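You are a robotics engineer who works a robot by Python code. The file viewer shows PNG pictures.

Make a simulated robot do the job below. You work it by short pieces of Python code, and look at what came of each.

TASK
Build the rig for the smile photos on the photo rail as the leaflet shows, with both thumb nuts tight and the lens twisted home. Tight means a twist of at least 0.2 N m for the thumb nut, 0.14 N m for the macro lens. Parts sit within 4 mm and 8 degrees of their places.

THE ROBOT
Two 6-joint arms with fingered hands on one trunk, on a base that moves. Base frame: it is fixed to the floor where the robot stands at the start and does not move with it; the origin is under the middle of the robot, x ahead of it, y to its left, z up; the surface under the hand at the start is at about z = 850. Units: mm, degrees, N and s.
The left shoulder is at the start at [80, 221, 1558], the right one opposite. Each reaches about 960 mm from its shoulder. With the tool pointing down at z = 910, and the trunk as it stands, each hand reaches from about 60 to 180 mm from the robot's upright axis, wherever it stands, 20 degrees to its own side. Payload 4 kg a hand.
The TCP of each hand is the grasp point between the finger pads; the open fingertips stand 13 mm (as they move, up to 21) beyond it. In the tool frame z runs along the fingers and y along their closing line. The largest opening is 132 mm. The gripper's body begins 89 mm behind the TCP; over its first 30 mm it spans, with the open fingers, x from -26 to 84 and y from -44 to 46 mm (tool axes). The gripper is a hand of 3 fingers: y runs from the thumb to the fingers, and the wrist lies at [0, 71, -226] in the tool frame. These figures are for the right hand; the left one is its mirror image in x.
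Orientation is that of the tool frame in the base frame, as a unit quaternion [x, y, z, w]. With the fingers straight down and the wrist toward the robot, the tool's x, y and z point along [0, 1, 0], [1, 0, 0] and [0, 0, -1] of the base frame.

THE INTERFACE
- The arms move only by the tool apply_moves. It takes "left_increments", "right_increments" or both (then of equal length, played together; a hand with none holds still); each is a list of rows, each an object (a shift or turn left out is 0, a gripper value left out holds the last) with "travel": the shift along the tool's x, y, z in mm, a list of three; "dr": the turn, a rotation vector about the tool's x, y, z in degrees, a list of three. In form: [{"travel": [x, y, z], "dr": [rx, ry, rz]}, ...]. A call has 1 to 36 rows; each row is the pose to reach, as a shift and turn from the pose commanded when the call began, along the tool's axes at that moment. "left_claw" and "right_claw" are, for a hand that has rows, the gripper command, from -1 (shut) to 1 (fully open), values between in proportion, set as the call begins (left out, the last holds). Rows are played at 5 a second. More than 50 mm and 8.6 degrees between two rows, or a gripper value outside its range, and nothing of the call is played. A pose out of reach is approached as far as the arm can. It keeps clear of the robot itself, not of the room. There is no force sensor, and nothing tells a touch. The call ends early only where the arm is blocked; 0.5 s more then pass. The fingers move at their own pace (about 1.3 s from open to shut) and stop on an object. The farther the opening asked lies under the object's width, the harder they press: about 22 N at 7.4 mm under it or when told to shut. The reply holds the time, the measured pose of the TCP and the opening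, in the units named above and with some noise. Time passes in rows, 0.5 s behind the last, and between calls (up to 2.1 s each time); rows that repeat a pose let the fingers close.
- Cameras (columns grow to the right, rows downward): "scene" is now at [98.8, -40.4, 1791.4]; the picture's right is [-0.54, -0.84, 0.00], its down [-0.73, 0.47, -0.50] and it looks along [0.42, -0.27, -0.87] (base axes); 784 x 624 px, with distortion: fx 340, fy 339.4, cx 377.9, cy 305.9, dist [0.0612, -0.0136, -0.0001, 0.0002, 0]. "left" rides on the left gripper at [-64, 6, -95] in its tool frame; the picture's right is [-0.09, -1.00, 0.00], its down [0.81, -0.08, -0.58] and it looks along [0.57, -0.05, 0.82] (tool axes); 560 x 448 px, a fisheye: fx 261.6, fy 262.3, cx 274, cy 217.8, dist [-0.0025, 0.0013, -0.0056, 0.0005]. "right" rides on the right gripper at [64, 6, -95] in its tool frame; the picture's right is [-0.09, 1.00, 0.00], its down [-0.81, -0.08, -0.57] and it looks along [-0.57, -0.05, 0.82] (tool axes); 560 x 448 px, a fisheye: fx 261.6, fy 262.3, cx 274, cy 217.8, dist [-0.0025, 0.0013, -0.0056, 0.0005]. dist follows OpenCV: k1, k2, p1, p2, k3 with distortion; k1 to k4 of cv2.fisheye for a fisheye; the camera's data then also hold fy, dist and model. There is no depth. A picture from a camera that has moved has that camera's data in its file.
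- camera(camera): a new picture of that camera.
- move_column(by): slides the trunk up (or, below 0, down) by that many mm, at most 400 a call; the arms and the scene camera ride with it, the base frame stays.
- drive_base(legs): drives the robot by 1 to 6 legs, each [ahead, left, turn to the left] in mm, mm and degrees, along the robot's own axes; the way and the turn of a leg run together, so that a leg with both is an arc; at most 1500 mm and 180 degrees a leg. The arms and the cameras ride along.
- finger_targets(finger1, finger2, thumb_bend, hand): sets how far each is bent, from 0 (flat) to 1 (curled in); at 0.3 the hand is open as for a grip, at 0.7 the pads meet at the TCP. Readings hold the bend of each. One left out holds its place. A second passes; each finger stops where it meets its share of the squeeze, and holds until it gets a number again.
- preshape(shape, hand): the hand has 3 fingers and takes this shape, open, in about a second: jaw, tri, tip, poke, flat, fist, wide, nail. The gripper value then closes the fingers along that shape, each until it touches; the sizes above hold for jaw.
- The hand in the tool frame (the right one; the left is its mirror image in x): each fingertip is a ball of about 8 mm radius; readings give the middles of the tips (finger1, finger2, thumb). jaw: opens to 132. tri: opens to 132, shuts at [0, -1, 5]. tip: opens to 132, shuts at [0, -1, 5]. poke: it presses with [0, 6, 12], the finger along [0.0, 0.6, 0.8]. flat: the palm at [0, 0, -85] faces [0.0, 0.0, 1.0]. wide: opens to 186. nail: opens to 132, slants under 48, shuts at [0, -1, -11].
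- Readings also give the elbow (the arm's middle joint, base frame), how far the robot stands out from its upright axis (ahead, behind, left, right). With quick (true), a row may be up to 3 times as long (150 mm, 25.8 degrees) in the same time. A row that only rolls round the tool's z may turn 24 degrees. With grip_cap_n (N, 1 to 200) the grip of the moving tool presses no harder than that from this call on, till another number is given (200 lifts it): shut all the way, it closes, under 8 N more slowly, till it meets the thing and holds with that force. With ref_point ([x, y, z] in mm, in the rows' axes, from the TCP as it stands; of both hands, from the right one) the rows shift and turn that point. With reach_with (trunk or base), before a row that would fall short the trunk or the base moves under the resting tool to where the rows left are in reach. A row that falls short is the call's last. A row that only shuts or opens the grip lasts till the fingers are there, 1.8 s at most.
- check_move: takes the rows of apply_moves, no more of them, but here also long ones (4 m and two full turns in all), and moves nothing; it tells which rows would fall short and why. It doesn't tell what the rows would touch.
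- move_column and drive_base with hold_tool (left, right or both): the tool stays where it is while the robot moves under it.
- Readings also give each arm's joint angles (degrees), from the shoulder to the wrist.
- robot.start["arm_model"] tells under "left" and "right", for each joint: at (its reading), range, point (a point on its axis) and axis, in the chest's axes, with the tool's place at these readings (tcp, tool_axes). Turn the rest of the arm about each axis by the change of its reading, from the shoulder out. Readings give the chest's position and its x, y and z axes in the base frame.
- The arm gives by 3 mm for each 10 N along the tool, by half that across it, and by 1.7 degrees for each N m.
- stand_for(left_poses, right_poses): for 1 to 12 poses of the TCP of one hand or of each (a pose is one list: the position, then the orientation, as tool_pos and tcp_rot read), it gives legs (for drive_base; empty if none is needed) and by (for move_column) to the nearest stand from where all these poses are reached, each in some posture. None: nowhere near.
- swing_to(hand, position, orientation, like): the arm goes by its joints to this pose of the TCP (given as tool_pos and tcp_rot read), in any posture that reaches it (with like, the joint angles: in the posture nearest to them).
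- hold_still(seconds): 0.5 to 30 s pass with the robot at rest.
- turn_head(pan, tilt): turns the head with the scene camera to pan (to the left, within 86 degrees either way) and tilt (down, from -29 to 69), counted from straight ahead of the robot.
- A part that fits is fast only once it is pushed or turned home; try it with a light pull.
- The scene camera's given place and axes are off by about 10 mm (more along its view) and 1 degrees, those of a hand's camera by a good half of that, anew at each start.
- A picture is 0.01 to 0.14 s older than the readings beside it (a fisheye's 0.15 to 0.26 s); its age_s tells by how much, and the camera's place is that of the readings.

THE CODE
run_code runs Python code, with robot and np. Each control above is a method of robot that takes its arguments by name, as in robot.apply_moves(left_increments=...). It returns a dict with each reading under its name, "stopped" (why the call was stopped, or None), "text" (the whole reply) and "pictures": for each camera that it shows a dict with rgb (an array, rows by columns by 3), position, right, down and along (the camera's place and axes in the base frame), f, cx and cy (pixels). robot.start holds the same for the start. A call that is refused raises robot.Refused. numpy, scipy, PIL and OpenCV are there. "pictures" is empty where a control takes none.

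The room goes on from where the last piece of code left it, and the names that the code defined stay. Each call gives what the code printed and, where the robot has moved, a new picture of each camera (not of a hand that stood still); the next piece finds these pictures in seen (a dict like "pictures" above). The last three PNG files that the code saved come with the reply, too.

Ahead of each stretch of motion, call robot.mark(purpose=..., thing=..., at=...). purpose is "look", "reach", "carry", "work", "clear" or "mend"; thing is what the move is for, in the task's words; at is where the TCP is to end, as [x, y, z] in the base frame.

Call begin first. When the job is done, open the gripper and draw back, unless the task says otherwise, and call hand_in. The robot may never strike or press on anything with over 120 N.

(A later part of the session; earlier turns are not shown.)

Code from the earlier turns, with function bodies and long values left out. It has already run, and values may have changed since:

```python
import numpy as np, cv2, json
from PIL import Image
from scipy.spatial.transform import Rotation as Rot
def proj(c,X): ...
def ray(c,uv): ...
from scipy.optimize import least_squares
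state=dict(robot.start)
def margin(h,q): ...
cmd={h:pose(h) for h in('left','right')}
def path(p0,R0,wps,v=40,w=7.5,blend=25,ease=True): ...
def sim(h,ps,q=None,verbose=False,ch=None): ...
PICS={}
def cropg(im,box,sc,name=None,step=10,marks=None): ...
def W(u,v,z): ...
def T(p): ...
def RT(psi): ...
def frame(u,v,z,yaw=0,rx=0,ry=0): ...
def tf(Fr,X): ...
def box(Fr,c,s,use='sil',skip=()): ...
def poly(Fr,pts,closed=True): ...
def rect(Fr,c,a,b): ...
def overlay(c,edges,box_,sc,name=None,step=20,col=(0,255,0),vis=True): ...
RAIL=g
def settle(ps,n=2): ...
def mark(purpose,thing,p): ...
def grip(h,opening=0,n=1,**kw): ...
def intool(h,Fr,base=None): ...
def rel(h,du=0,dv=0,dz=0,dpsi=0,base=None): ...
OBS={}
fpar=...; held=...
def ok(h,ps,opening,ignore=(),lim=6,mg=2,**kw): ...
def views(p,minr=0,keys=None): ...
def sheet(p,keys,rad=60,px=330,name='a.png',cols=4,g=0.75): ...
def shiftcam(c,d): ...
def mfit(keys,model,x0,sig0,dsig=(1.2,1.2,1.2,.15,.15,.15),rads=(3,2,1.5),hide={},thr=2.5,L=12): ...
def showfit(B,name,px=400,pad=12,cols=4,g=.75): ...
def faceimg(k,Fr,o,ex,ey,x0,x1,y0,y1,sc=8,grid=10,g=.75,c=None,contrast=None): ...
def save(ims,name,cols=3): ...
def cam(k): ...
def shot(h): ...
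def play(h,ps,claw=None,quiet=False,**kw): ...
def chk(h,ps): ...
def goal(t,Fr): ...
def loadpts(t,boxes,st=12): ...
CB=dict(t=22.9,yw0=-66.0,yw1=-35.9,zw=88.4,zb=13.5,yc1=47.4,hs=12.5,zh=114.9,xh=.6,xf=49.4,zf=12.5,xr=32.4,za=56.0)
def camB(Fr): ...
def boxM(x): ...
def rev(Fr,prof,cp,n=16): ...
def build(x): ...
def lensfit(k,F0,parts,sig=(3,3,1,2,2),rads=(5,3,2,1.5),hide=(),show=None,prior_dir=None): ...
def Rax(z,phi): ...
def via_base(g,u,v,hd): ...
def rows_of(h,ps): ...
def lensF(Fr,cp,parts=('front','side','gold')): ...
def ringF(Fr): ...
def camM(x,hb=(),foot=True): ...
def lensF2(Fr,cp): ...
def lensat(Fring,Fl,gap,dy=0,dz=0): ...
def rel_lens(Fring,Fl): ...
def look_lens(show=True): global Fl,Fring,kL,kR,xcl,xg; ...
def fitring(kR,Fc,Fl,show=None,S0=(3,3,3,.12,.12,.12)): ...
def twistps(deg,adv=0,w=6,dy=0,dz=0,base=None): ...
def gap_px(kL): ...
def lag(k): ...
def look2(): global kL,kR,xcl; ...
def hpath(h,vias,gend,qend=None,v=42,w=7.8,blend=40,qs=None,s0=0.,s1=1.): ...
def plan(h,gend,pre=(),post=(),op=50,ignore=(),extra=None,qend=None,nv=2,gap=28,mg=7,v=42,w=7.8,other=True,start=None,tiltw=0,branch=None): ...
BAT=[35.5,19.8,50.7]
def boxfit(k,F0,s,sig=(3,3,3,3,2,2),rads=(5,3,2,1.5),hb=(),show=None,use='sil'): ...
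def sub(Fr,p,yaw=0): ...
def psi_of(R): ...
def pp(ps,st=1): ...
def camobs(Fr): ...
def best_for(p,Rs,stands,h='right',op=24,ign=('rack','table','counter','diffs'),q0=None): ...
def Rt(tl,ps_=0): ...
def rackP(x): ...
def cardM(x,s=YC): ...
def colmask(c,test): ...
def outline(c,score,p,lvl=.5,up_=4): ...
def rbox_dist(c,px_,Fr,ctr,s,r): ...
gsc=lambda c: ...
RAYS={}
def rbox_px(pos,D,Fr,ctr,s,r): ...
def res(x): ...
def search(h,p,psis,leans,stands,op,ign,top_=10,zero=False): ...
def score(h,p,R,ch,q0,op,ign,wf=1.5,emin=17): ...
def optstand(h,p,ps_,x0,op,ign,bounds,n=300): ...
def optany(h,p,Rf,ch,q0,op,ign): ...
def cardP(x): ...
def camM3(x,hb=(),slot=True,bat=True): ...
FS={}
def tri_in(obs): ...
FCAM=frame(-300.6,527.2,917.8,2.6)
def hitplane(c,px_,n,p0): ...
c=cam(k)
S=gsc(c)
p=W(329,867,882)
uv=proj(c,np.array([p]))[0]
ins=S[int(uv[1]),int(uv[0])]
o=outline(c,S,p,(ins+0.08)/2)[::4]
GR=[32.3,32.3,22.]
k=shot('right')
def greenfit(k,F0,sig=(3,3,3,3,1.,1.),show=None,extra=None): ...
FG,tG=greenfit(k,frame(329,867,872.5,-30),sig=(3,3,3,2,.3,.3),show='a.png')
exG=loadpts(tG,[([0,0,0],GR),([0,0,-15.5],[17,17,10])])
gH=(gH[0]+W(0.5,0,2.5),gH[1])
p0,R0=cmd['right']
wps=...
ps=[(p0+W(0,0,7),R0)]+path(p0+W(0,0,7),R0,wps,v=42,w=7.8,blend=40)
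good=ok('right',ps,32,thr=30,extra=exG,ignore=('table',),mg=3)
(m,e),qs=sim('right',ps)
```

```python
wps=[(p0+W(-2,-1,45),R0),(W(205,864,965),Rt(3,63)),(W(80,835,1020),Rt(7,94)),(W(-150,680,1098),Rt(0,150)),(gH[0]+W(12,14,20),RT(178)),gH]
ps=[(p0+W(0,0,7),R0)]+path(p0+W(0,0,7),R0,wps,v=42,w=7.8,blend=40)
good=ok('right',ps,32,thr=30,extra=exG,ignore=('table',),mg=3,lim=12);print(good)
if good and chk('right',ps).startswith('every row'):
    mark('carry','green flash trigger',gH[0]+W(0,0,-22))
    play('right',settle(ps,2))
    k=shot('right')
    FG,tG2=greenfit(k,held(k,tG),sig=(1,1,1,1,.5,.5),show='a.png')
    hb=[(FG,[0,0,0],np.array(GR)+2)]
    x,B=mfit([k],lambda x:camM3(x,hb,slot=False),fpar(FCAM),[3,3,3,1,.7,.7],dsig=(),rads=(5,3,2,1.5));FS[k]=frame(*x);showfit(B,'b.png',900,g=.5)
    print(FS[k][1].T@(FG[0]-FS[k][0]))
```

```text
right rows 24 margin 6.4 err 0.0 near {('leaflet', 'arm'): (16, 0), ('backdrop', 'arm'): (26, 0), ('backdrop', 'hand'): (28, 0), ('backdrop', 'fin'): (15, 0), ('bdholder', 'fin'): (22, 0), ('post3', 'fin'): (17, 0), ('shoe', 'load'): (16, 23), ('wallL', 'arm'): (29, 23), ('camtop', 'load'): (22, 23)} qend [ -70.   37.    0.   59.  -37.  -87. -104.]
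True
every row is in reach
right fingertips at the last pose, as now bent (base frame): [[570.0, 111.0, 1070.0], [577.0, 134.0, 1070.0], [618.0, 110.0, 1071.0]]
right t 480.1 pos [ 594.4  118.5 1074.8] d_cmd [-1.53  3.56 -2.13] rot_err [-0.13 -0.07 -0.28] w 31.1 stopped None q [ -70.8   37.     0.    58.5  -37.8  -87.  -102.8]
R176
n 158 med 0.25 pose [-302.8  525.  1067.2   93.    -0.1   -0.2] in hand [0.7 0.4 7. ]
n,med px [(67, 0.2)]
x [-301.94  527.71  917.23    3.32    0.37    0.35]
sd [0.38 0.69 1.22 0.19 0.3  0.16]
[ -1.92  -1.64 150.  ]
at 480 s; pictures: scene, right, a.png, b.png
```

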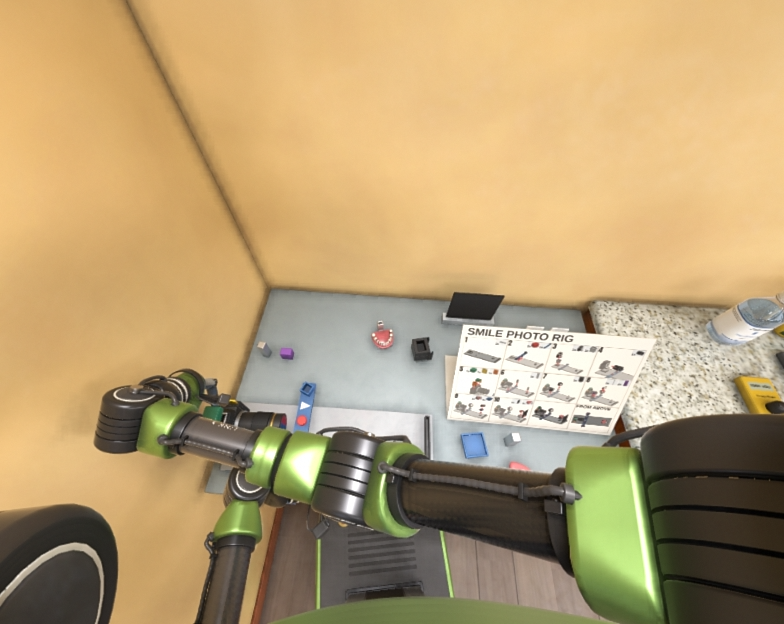

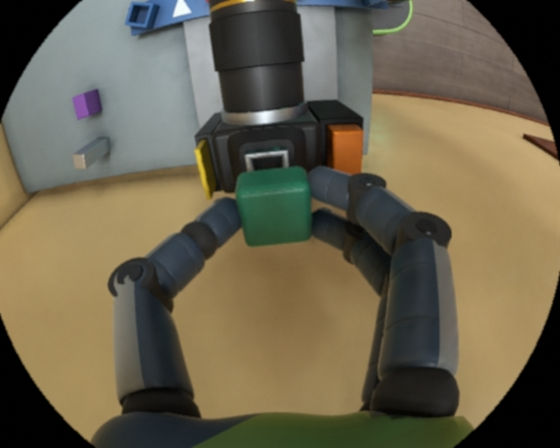

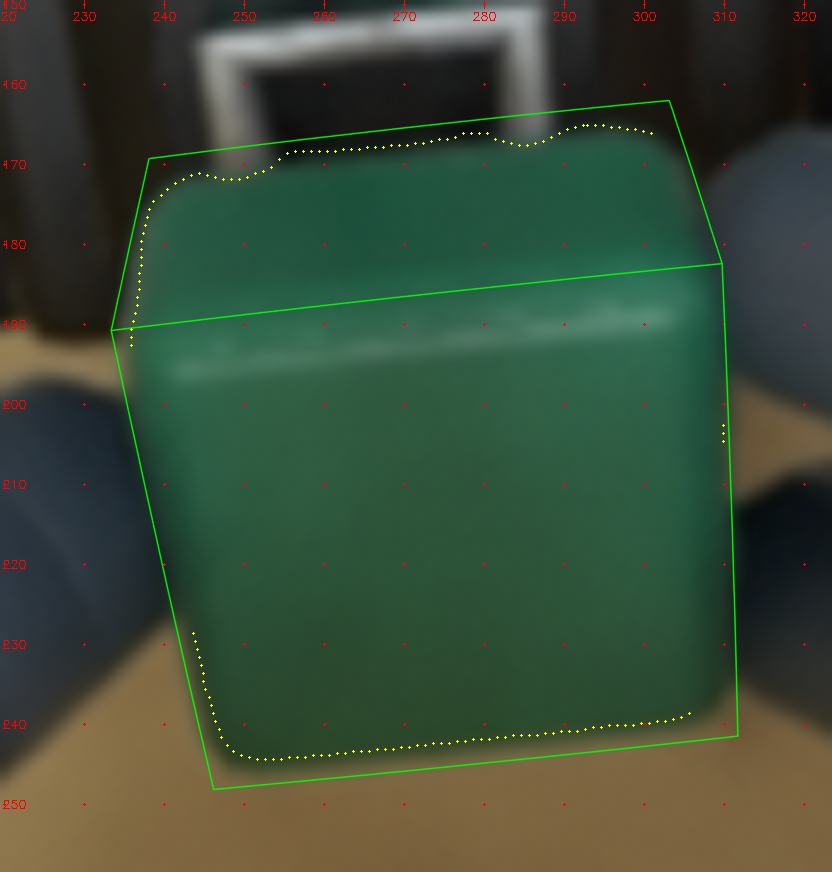

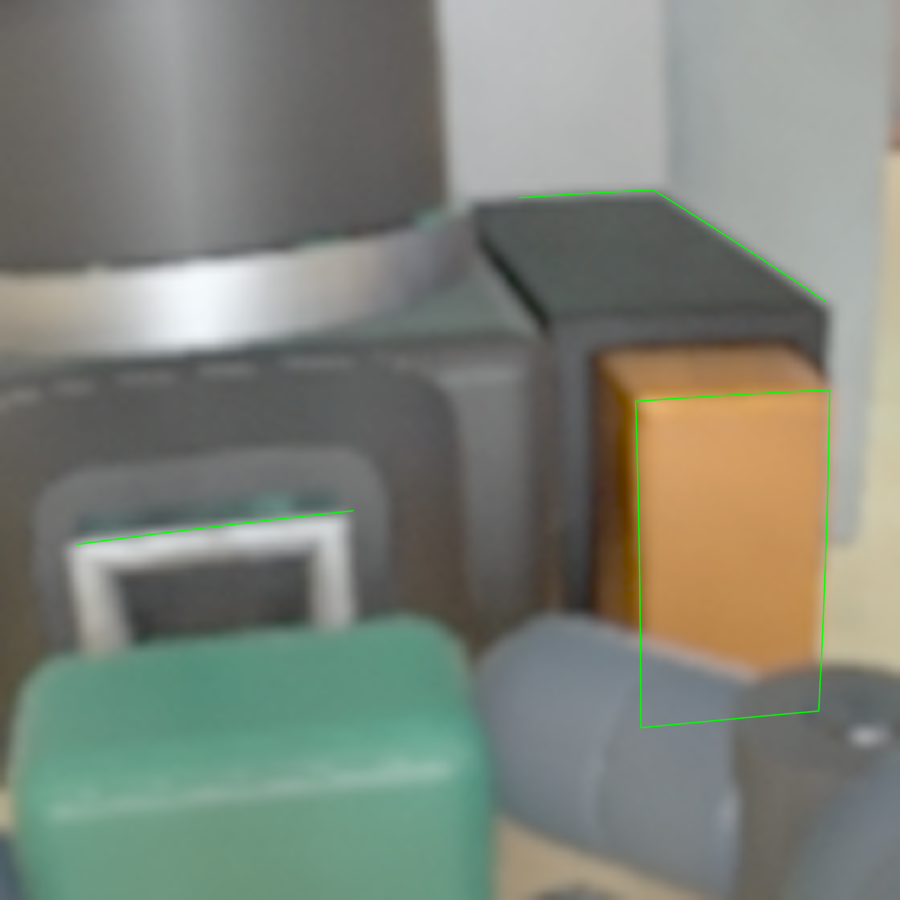

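```python
def camM4(x,hb=()):
    Fr=frame(*x);Bx=camB(Fr);Bx[2]=(Fr,[0,41.75,(88.4+14.5)/2],[43.4,11.5,88.4-14.5]);xh=CB['xh'];zh=CB['zh']
    E=poly(Fr,[[xh+12.5,-12.5,zh],[xh+12.5,12.5,zh]],False)
    for s in(-1,1):E+=poly(Fr,[[xh+12.5,s*12.5,zh],[xh+4,s*12.5,zh],[xh-4,s*12.5,zh],[xh-12.5,s*12.5,zh]],False)
    E+=[e for e in box(*Bx[2],'sil') if (Fr[1].T@((e[0]+e[1])/2-Fr[0]))[1]>37]
    E+=rect(Fr,[0,-51,104.1],35.5,19.8)+[e for e in box(*Bx[0],'sil') if (Fr[1].T@((e[0]+e[1])/2-Fr[0]))[1]<-37]
    return E,Bx+[(Fr,[0,-51,104.1-25.35],BAT),(Fr,[0,42,86],[36,4.5,42])]+list(hb)
x,B=mfit([k],lambda x:camM4(x,hb),fpar(FS[k]),[3,3,3,1,.7,.7],dsig=(),rads=(3,2,1.5));FS[k]=frame(*x);showfit(B,'b.png',900,g=.5)
print(FS[k][1].T@(FG[0]-FS[k][0]))
save([faceimg(k,FS[k],[0,0,114.9],[0,-1,0],[1,0,0],-22,22,-15,22,sc=16,grid=5,g=.6),faceimg('R167',FS['R167'],[0,0,114.9],[0,-1,0],[1,0,0],-22,22,-15,22,sc=16,grid=5,g=.6)],'a.png')
```

```text
n,med px [(88, 0.16)]
x [-301.29  528.79  919.45    3.07    0.58    0.43]
sd [0.19 0.31 0.34 0.12 0.18 0.12]
[ -2.79  -2.17 147.79]
at 480 s; pictures: b.png, a.png
```

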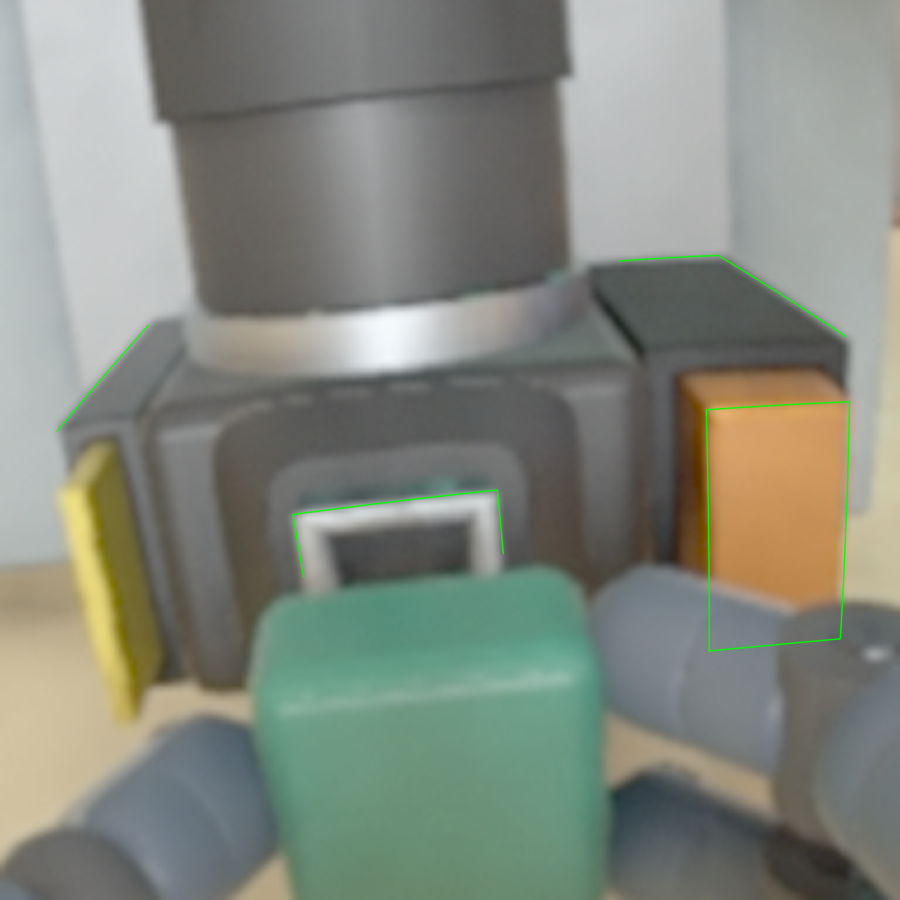

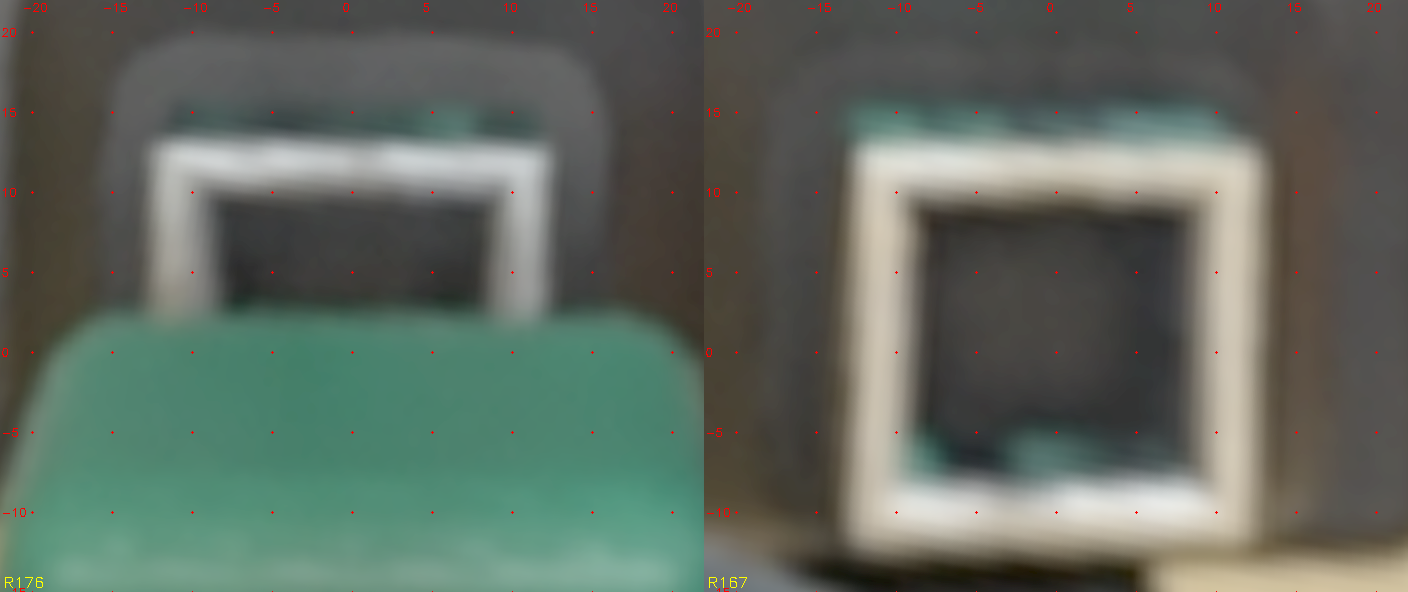

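```python
Fq=FS[k];d=Fq[1]@np.array([2.9,1.9,-9.]);p,R=cmd['right']
play('right',[(p+d*[.7,.7,.3],R),(p+d*[1,1,.7],R),(p+d,R),(p+d,R),(p+d,R)])
def look_green():
    k=shot('right');FG,t=greenfit(k,held(k,tG),sig=(1,1,1,1,.5,.5));hb=[(FG,[0,0,0],np.array(GR)+2)]
    x,B=mfit([k],lambda x:camM4(x,hb),fpar(Fq),[3,3,3,1,.7,.7],dsig=(),rads=(5,3,2,1.5));FS[k]=frame(*x);showfit(B,'b.png',700,g=.5)
    print('rel',FS[k][1].T@(FG[0]-FS[k][0]),FS[k][1].T@(held(k,tG)[0]-FS[k][0]));return k,FG
k,FG=look_green()
```

```text
right t 481.1 pos [ 596.4  112.5 1065.7] d_cmd [-0.69  0.82 -2.23] rot_err [-0.13 -0.07 -0.28] w 31.1 stopped None q [ -70.4   36.4    0.    58.2  -37.8  -86.1 -102.5]
R177
n 159 med 0.3 pose [-298.9  528.4 1058.3   92.9   -0.1   -0.1] in hand [0.2 0.2 7.5]
n,med px [(61, 0.1)]
x [-300.76  527.49  916.19    1.92    0.53    0.33]
sd [0.24 0.44 0.78 0.33 0.24 0.14]
rel [  1.11   2.12 142.11] [  1.33   2.13 142.3 ]
at 481 s; pictures: scene, right, b.png
```

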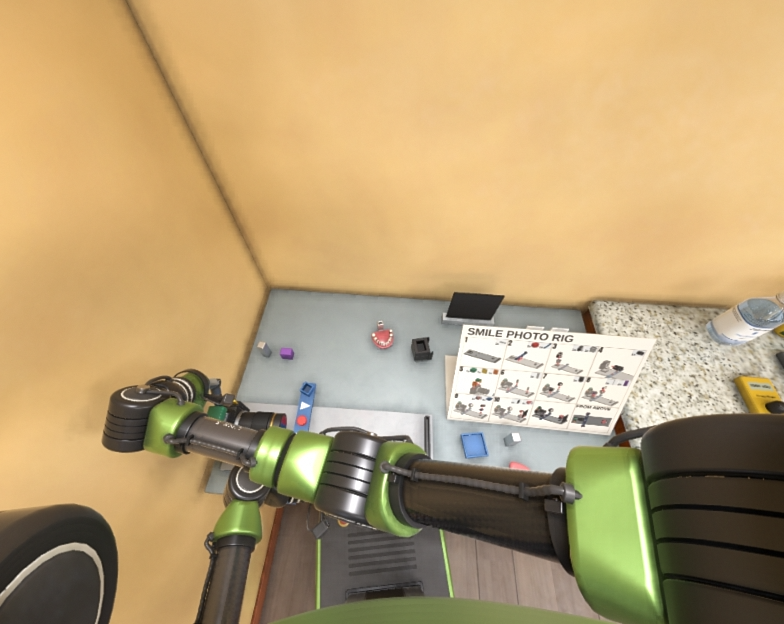

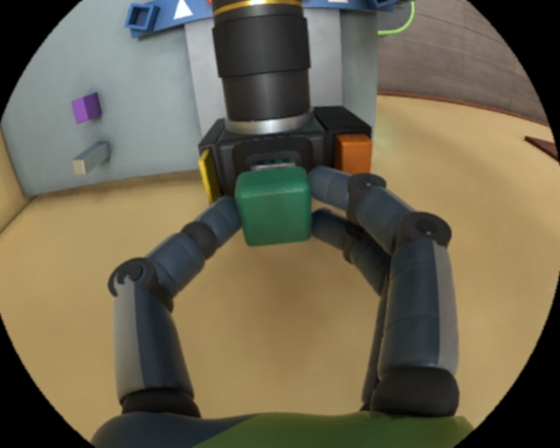

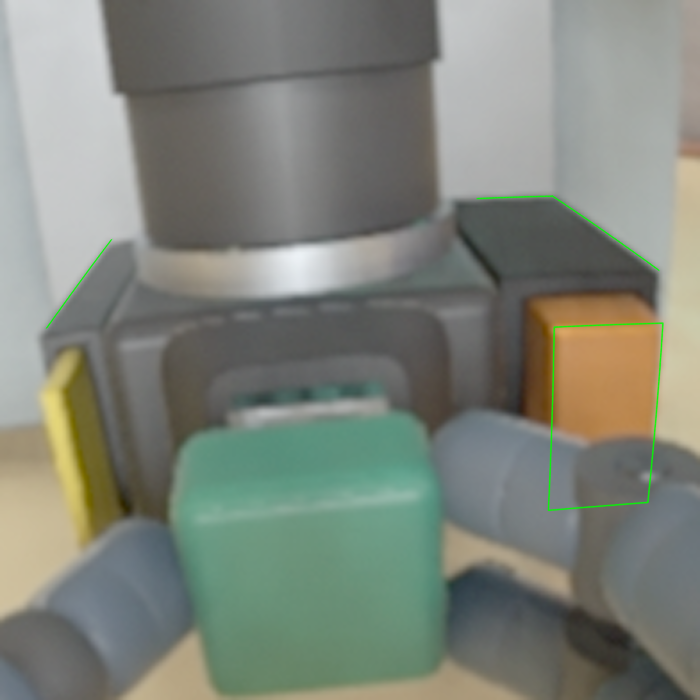

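```python
hb=[(FG,[0,0,0],np.array(GR)+[0,0,-2])]
x,B=mfit([k],lambda x:camM4(x,hb),fpar(Fq),[3,3,.15,.05,.05,.05],dsig=(),rads=(4,3,2,1.5));FS[k]=frame(*x);showfit(B,'b.png',800,g=.5)
rl=FS[k][1].T@(FG[0]-FS[k][0]);print(rl)
save([faceimg(k,FS[k],[0,0,114.9],[0,-1,0],[1,0,0],-22,22,-5,22,sc=16,grid=5,g=.6),faceimg(k,FS[k],[0,0,rl[2]+7],[0,-1,0],[1,0,0],-22,22,-22,25,sc=16,grid=5,g=.6)],'a.png')
```

```text
n,med px [(76, 0.21)]
x [-301.19  528.47  919.35    3.07    0.59    0.45]
sd [0.1  0.11 0.13 0.05 0.05 0.04]
[  1.22   1.18 138.97]
at 481 s; pictures: b.png, a.png
```

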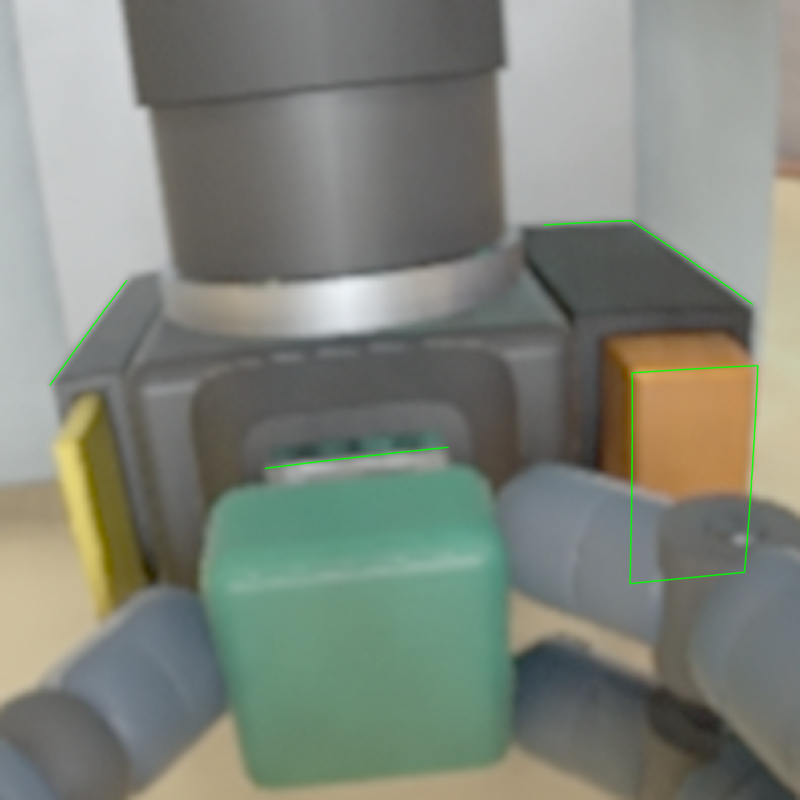

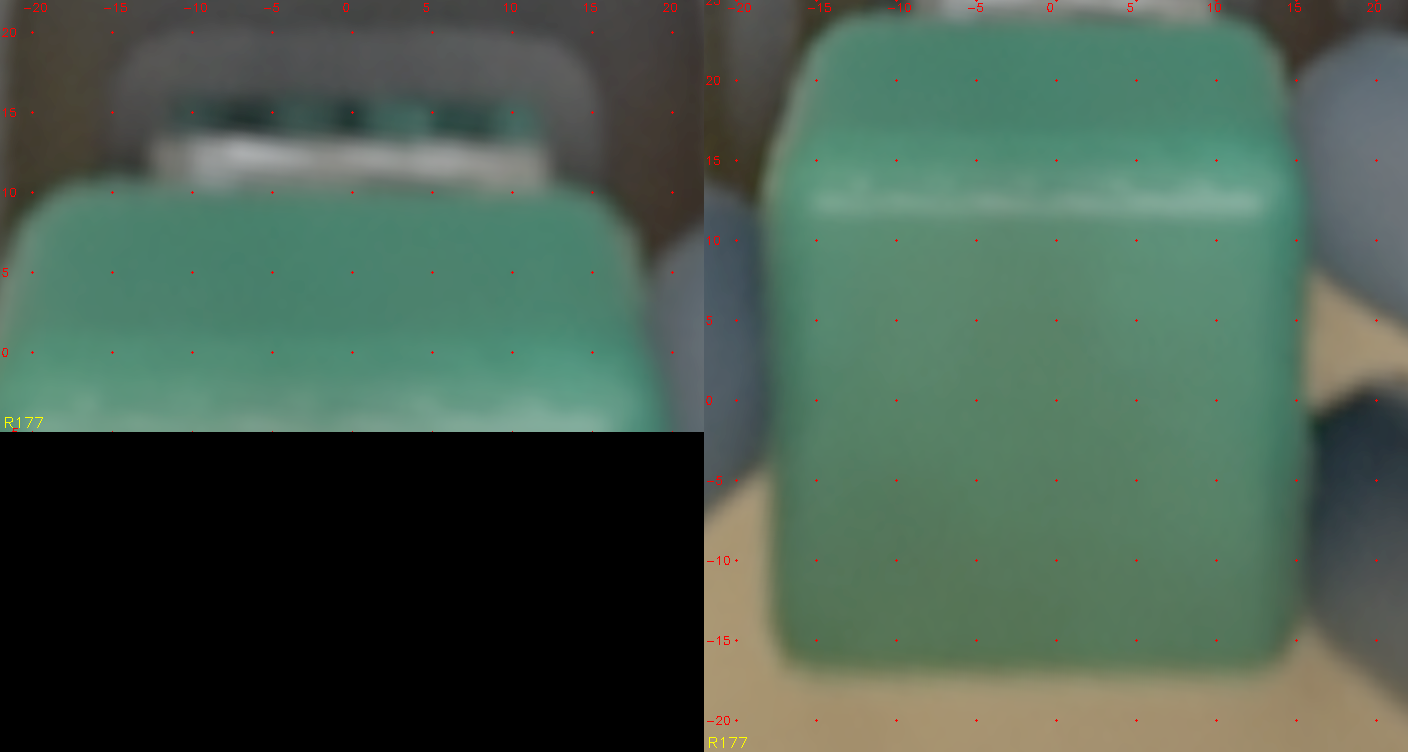

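```python
d=FS[k][1]@np.array([-0.4,-0.9,0]);p,R=cmd['right']
play('right',[(p+d+W(0,0,z),R) for z in(-1,-3,-5.5,-7.6,-7.6,-7.6)])
k=shot('right');FG,t=greenfit(k,held(k,tG),sig=(1,1,1,1,.5,.5));hb=[(FG,[0,0,0],np.array(GR)+[0,0,-2])]
x,B=mfit([k],lambda x:camM4(x,hb),fpar(FS['R177']),[3,3,2,.3,.3,.3],dsig=(),rads=(4,3,2,1.5));FS[k]=frame(*x);showfit(B,'b.png',700,g=.5)
print(FS[k][1].T@(FG[0]-FS[k][0]),T(PICS[k]['base'][0]))
```

```text
right t 482.5 pos [ 595.3  113.7 1059.5] d_cmd [-1.03  1.4  -0.83] rot_err [-0.13 -0.07 -0.28] w 31.2 stopped None q [ -70.5   36.4    0.    57.   -37.9  -85.2 -101.7]
R178
n 167 med 0.35 pose [-298.4  527.7 1051.5   92.9   -0.1   -0.1] in hand [ 0.6 -0.4  7.2]
n,med px [(60, 0.13)]
x [-300.4   527.73  917.59    2.77    0.53    0.48]
sd [0.19 0.33 0.57 0.22 0.19 0.12]
[  0.87   1.12 133.93] [-298.98  527.46 1058.76]
at 483 s; pictures: scene, right, b.png
```

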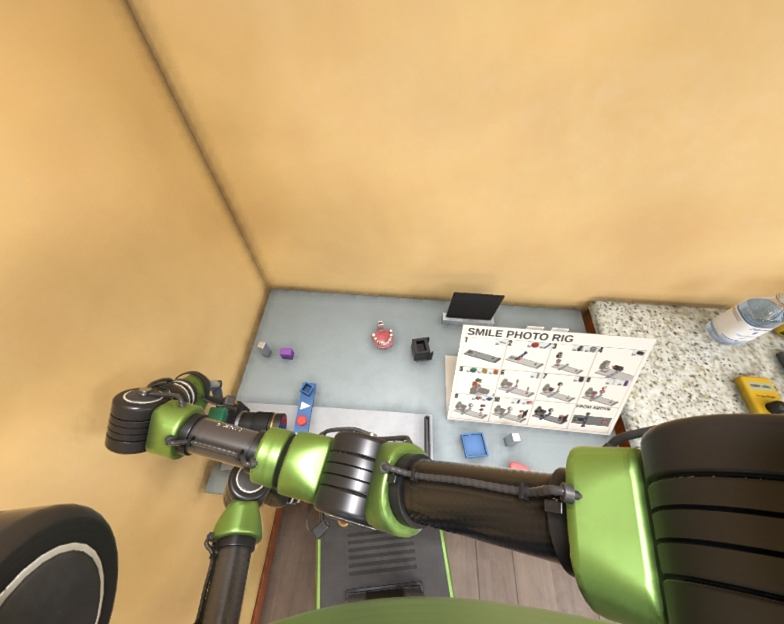

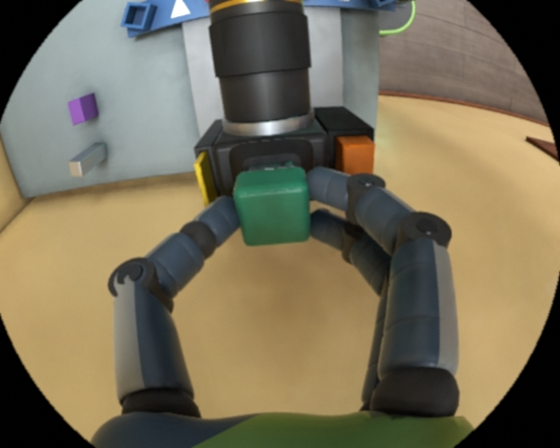

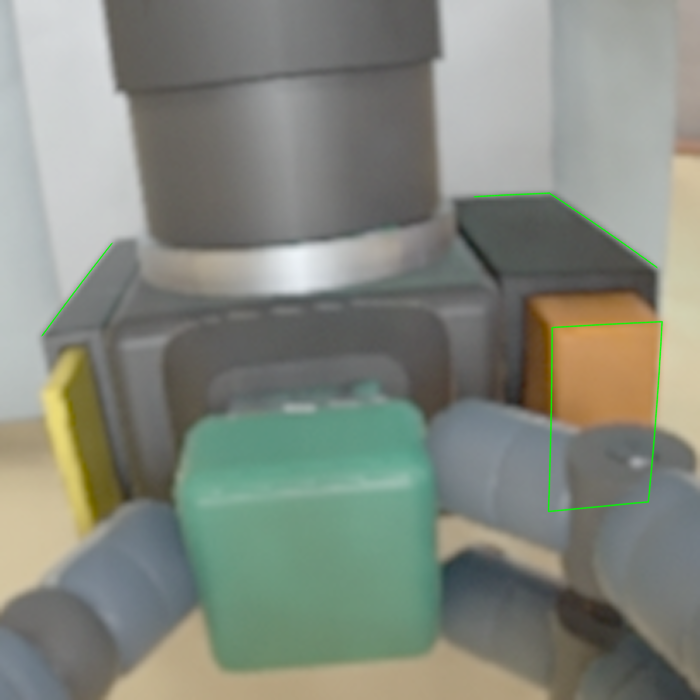

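```python
def raycast(o,D,skip=()):
    t=np.full(len(D),1e4)
    for nm,(Fr,hs) in OBS.items():
        if nm in skip:continue
        oo=Fr[1].T@(o-Fr[0]);dd=D@Fr[1];dd=np.where(np.abs(dd)<1e-9,1e-9,dd);a=(-hs-oo)/dd;b=(hs-oo)/dd;t0=np.minimum(a,b).max(1);t1=np.maximum(a,b).min(1);m=(t0<t1)&(t0>5);t=np.where(m&(t0<t),t0,t)
    tf_=-o[2]/np.where(D[:,2]<0,D[:,2],-1e-9);return np.minimum(t,tf_)
def relmotion(k1,k2,hide=(),skip=(),show=None,rsig=.3):
    c1=cam(k1);c2=cam(k2);g1,g2=[(255*(cv2.cvtColor(c['rgb'],cv2.COLOR_RGB2GRAY)/255.)**.6).astype(np.uint8) for c in(c1,c2)]
    m=cv2.erode((PICS[k1]['mask']>0).astype(np.uint8),np.ones((15,15),np.uint8));yy,xx=np.mgrid[:448,:560];m[np.hypot(xx-274,yy-218)>255]=0;m[230:,95:465]=0;m[160:,300:465]=0
    for x0,y0,x1,y1 in hide:m[y0:y1,x0:x1]=0
    P=cv2.goodFeaturesToTrack(g1,150,.01,6,mask=m);D=np.array([ray(c1,q[0]) for q in P]);t=raycast(c1['position'],D,skip);X=c1['position']+D*t[:,None]
    Q,st,er=cv2.calcOpticalFlowPyrLK(g1,g2,P,proj(c2,X).astype(np.float32).reshape(-1,1,2),winSize=(11,11),maxLevel=1,flags=cv2.OPTFLOW_USE_INITIAL_FLOW);good=st[:,0]>0;X=X[good];Q=Q[good,0]
    r=least_squares(lambda x:np.r_[(proj(shiftcam(c2,x),X)-Q).ravel()/.25,x[3:]/rsig],np.zeros(6),loss='cauchy');cs=shiftcam(c2,r.x)
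    pb=PICS[k2]['base'][0];dp=cs['position']+Rot.from_rotvec(np.radians(r.x[3:])).apply(pb-c2['position'])-PICS[k1]['base'][0]
    print('n',len(X),'med',np.median(np.abs(r.fun[:-3])).round(1)*.25,'tcp moved',T(dp).round(2),'read',T(pb-PICS[k1]['base'][0]).round(2),'cmd',T(PICS[k2]['cmd'][0]-PICS[k1]['cmd'][0]).round(2),'rot',r.x[3:].round(2))
    return dp,cs
relmotion('R176','R177',hide=[(225,150,320,255)]);relmotion('R177','R178',hide=[(225,150,320,255)])
save([cropg((255*(cam(k_)['rgb']/255.)**.6).astype(np.uint8),(220,145,330,255),6,None,step=10) for k_ in('R177','R178')],'a.png')
```

```text
n 147 med 0.425 tcp moved [ 4.23  3.19 -8.33] read [ 4.47  3.23 -8.38] cmd [ 2.72  2.14 -9.  ] rot [-0.09 -0.06 -0.01]
n 137 med 0.3 tcp moved [-0.64 -0.78 -6.26] read [ 0.1  -1.31 -7.07] cmd [-0.35 -0.92 -7.61] rot [ 0.02 -0.02  0.01]
at 483 s; pictures: a.png
```

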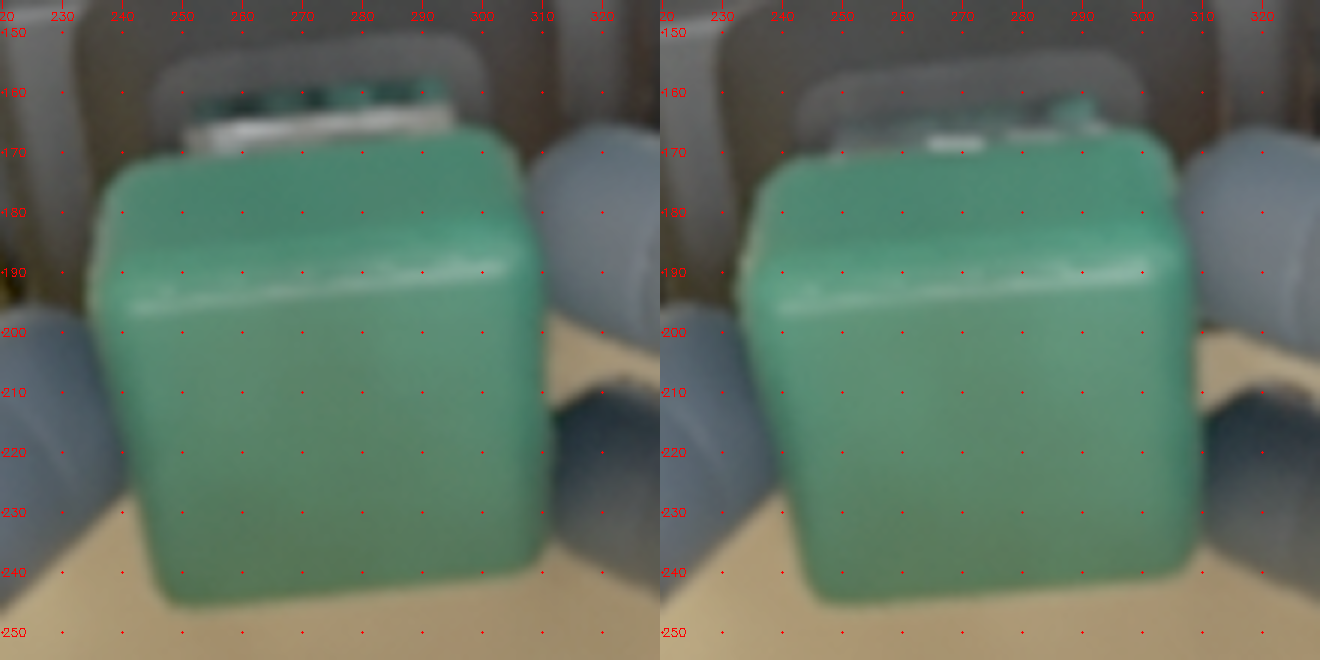

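```python
play('right',[rel('right',0,0.2,z) for z in(-1.5,-3,-3,-3)])
k=shot('right');relmotion('R178',k,hide=[(225,150,320,255)])
save([cropg((255*(cam(k_)['rgb']/255.)**.6).astype(np.uint8),(220,145,330,255),6,None,step=10) for k_ in('R178',k)],'a.png')
```

```text
right t 483.4 pos [ 596.1  113.9 1054.8] d_cmd [-0.42  1.66 -2.53] rot_err [-0.13 -0.07 -0.28] w 31.2 stopped None q [ -70.5   36.6    0.    56.1  -37.9  -84.6 -101.3]
R179
n 149 med 0.275 tcp moved [ 0.12  0.07 -4.15] read [-0.9   0.95 -4.26] cmd [ 0.   0.2 -3. ] rot [-0.1   0.02 -0.02]
at 483 s; pictures: scene, right, a.png
```

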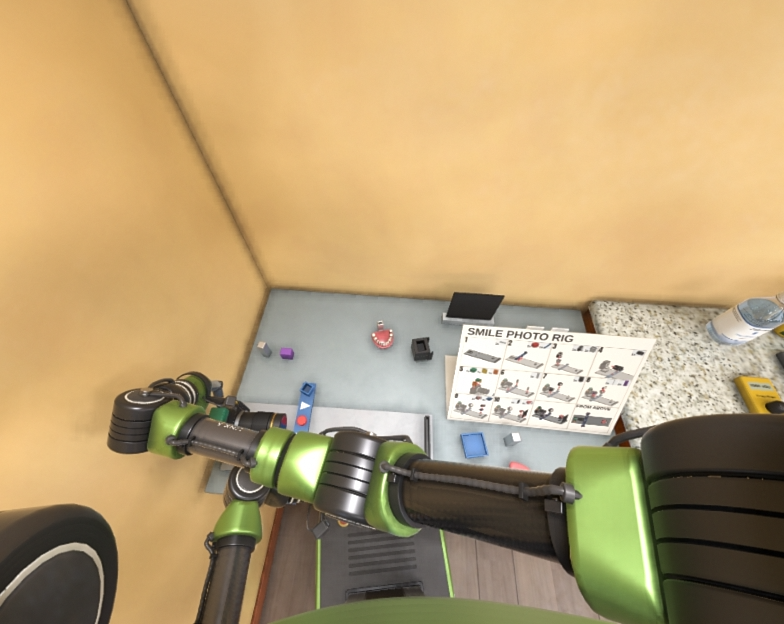

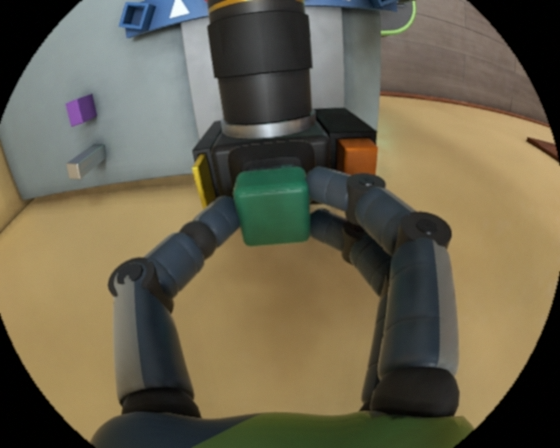

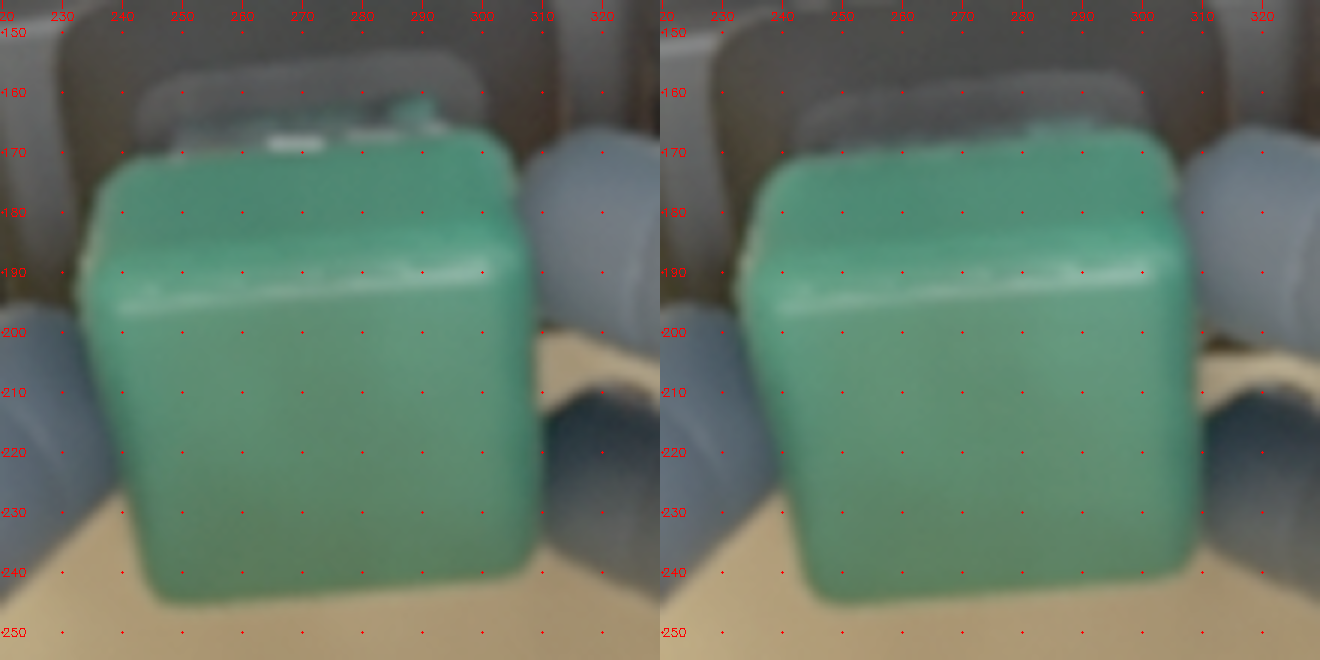

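```python
play('right',[rel('right',0,0.2,-1.5)])
mark('clear','green flash trigger',cmd['right'][0]+W(0,0,40))
grip('right',44,3)
k=shot('right');FG,t=greenfit(k,held(k,tG),sig=(2,2,2,2,1,1),show='a.png');hb=[(FG,[0,0,0],np.array(GR)+[0,0,-2])]
x,B=mfit([k],lambda x:camM4(x,hb),fpar(FS['R177']),[3,3,2,.3,.3,.3],dsig=(),rads=(4,3,2,1.5));FS[k]=frame(*x)
print(FS[k][1].T@(FG[0]-FS[k][0]),T(PICS[k]['base'][0]));relmotion('R179',k,hide=[(225,150,320,255)])
print([v[:2] for v in views(W(405,862,885))][:12]);print([v[:2] for v in views(W(392,578,885))][:12])
sheet(W(405,862,885),['R9','R10','R12','R162','R173','L168','L3','R0'],rad=55,px=330,name='b.png')
```

```text
right t 484.1 pos [ 595.2  112.8 1054.3] d_cmd [-1.51  0.62 -1.53] rot_err [-0.13 -0.07 -0.28] w 31.1 stopped None q [ -70.4   36.4    0.    56.   -37.9  -84.4 -101.2]
right t 485.7 pos [ 595.6  112.4 1054.1] d_cmd [-1.11  0.22 -1.73] rot_err [-0.13 -0.07 -0.28] w 44.1 stopped None q [ -70.4   36.4    0.    56.   -37.9  -84.4 -101.2]
   T [-297.42  528.12 1054.1 ] tips [[11.6, 28.8, 4.6], [-11.9, 30.4, 4.8], [-0.1, -31.0, 3.7]]
R180
n 253 med 0.4 pose [-298.3  527.2 1047.6   92.2   -0.3    0.3] in hand [0.8 0.8 6. ]
n,med px [(58, 0.13)]
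x [-301.41  527.28  918.63    2.62    0.49    0.44]
sd [0.19 0.32 0.6  0.24 0.19 0.12]
[  2.08   0.84 128.98] [-299.23  528.   1053.59]
n 135 med 0.3 tcp moved [ 0.64  0.71 -2.09] read [ 0.65 -0.41 -0.91] cmd [ 0.   0.2 -1.5] rot [ 0.01 -0.08 -0.01]
[('R12', 275), ('R1', 366), ('R4', 366), ('R3', 381), ('R2', 383), ('R155', 387), ('R6', 438), ('R0', 536), ('L161', 542), ('L128', 649), ('L130', 680), ('R89', 691)]
[('R155', 150), ('R4', 180), ('R154', 192), ('R3', 221), ('R6', 276), ('R103', 287), ('L123', 295), ('R118', 297), ('R129', 297), ('L168', 505), ('L128', 543), ('L130', 571)]
at 486 s; pictures: scene, right, a.png, b.png
```

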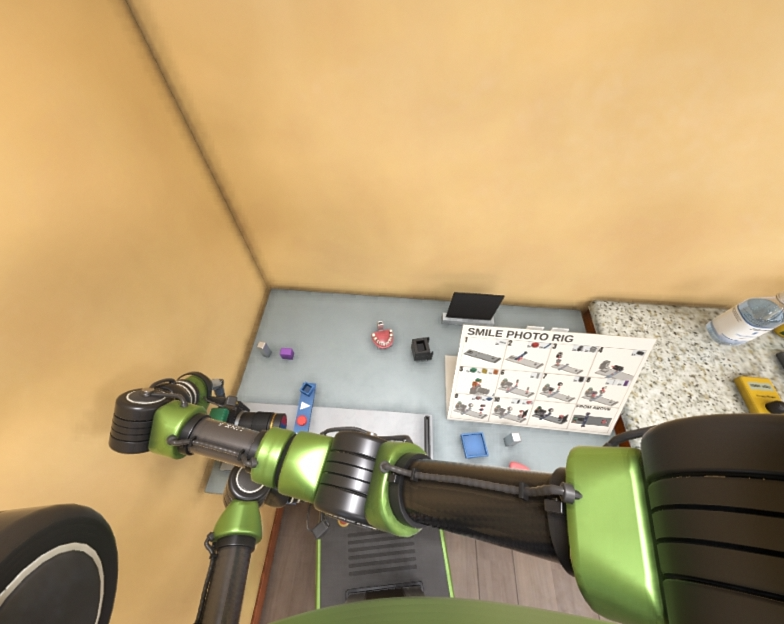

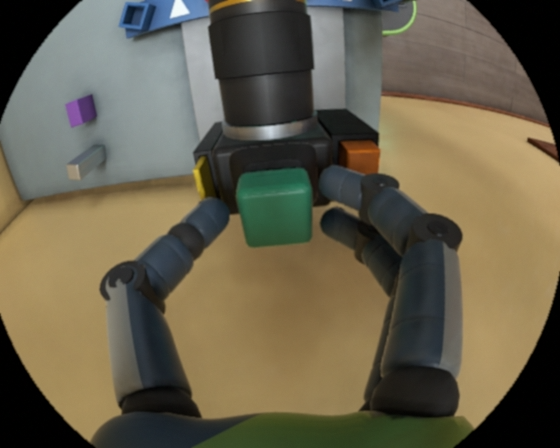

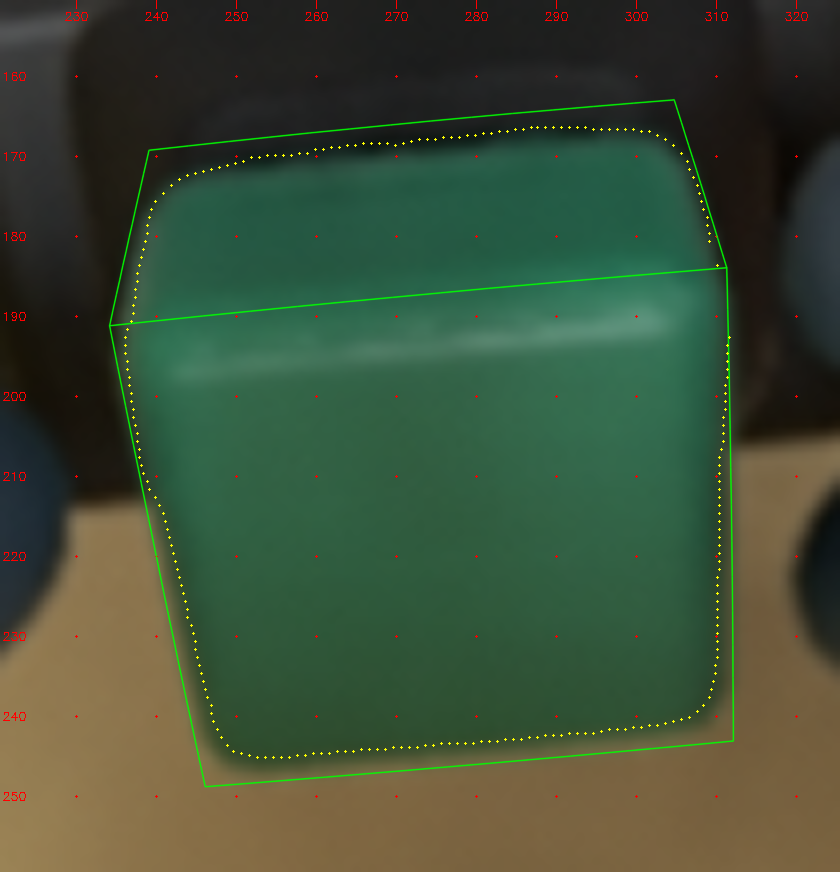

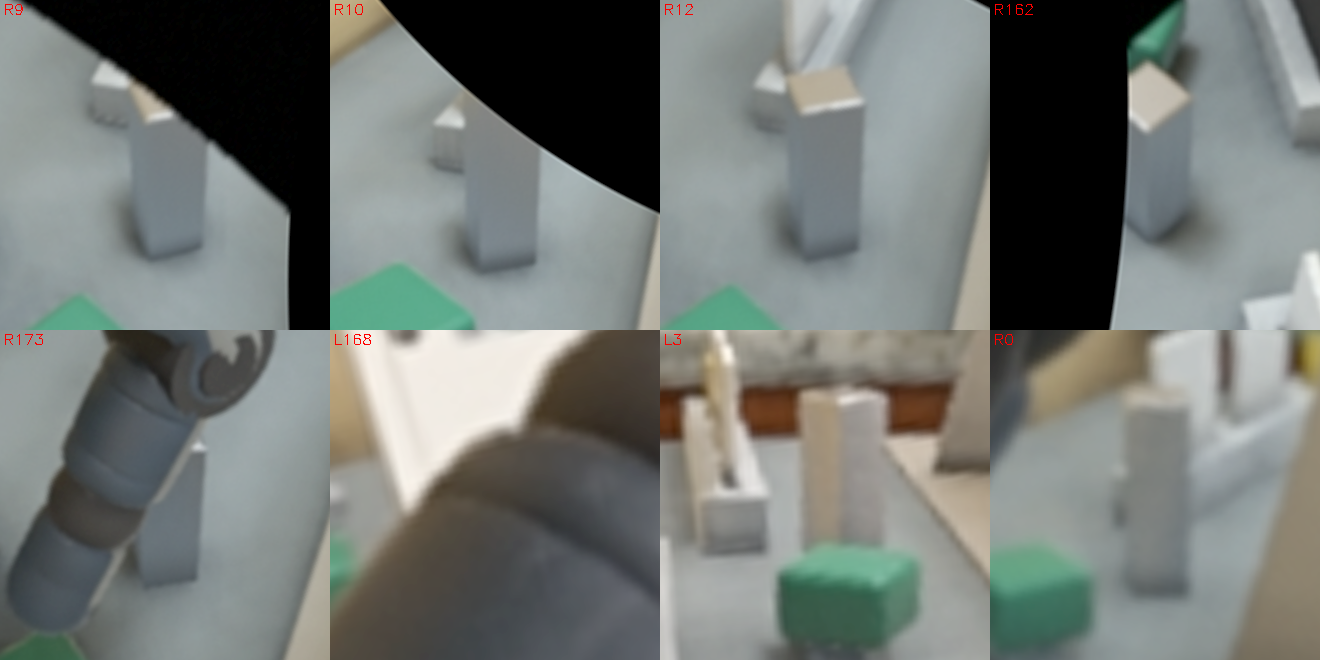

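```python
OBS['trigger']=((tf(FCAM,np.array([0.6,0,128.7])),FCAM[1]),np.array(GR)/2)
PS=[19.3,19.3,65.5]
x3,B=mfit(['R12','R162','R9'],boxM,[405,862,36,19.3,19.3,65.5],[5,5,8,.5,.5,2],rads=(6,4,2,1.5));showfit(B,'a.png',400)
sheet(W(392,578,885),['R155','R4','R154','R3','R6','R103','L123','L161'],rad=50,px=300,name='b.png')
print(RAIL)
```

```text
n,med px [(46, 0.1), (23, 0.23), (26, 0.22)]
x [402.07 860.9   33.52  19.88  19.67  65.82]
sd [1.01 0.81 1.09 0.39 0.26 0.53]
view shifts {'R12': [0.1, -0.6, -0.7], 'R162': [0.1, 0.4, 0.0], 'R9': [-0.1, 0.3, 0.1]}
{'u0': -72.2, 'v0': 531.6, 'zr': 865.6, 'yaw': 1.1, 'L': np.float64(533.4337519745832), 'Wd': np.float64(167.90497679064111), 'uc': -209.2, 'a': 67.6, 'b': 47.6, 'h1': np.float64(18.144166753294215), 'up': np.float64(176.712862817673), 's': np.float64(27.595571960062223), 'h2': np.float64(20.162432956276945), 'us': np.float64(249.36140548483735), 'w': np.float64(12.155182700173198), 'l': np.float64(147.50952172449584), 'h3': np.float64(21.94002363005599), 'ust': -82.9, 'd': np.float64(40.27417167458887), 'hs': 17.5}
at 486 s; pictures: a.png, b.png
```

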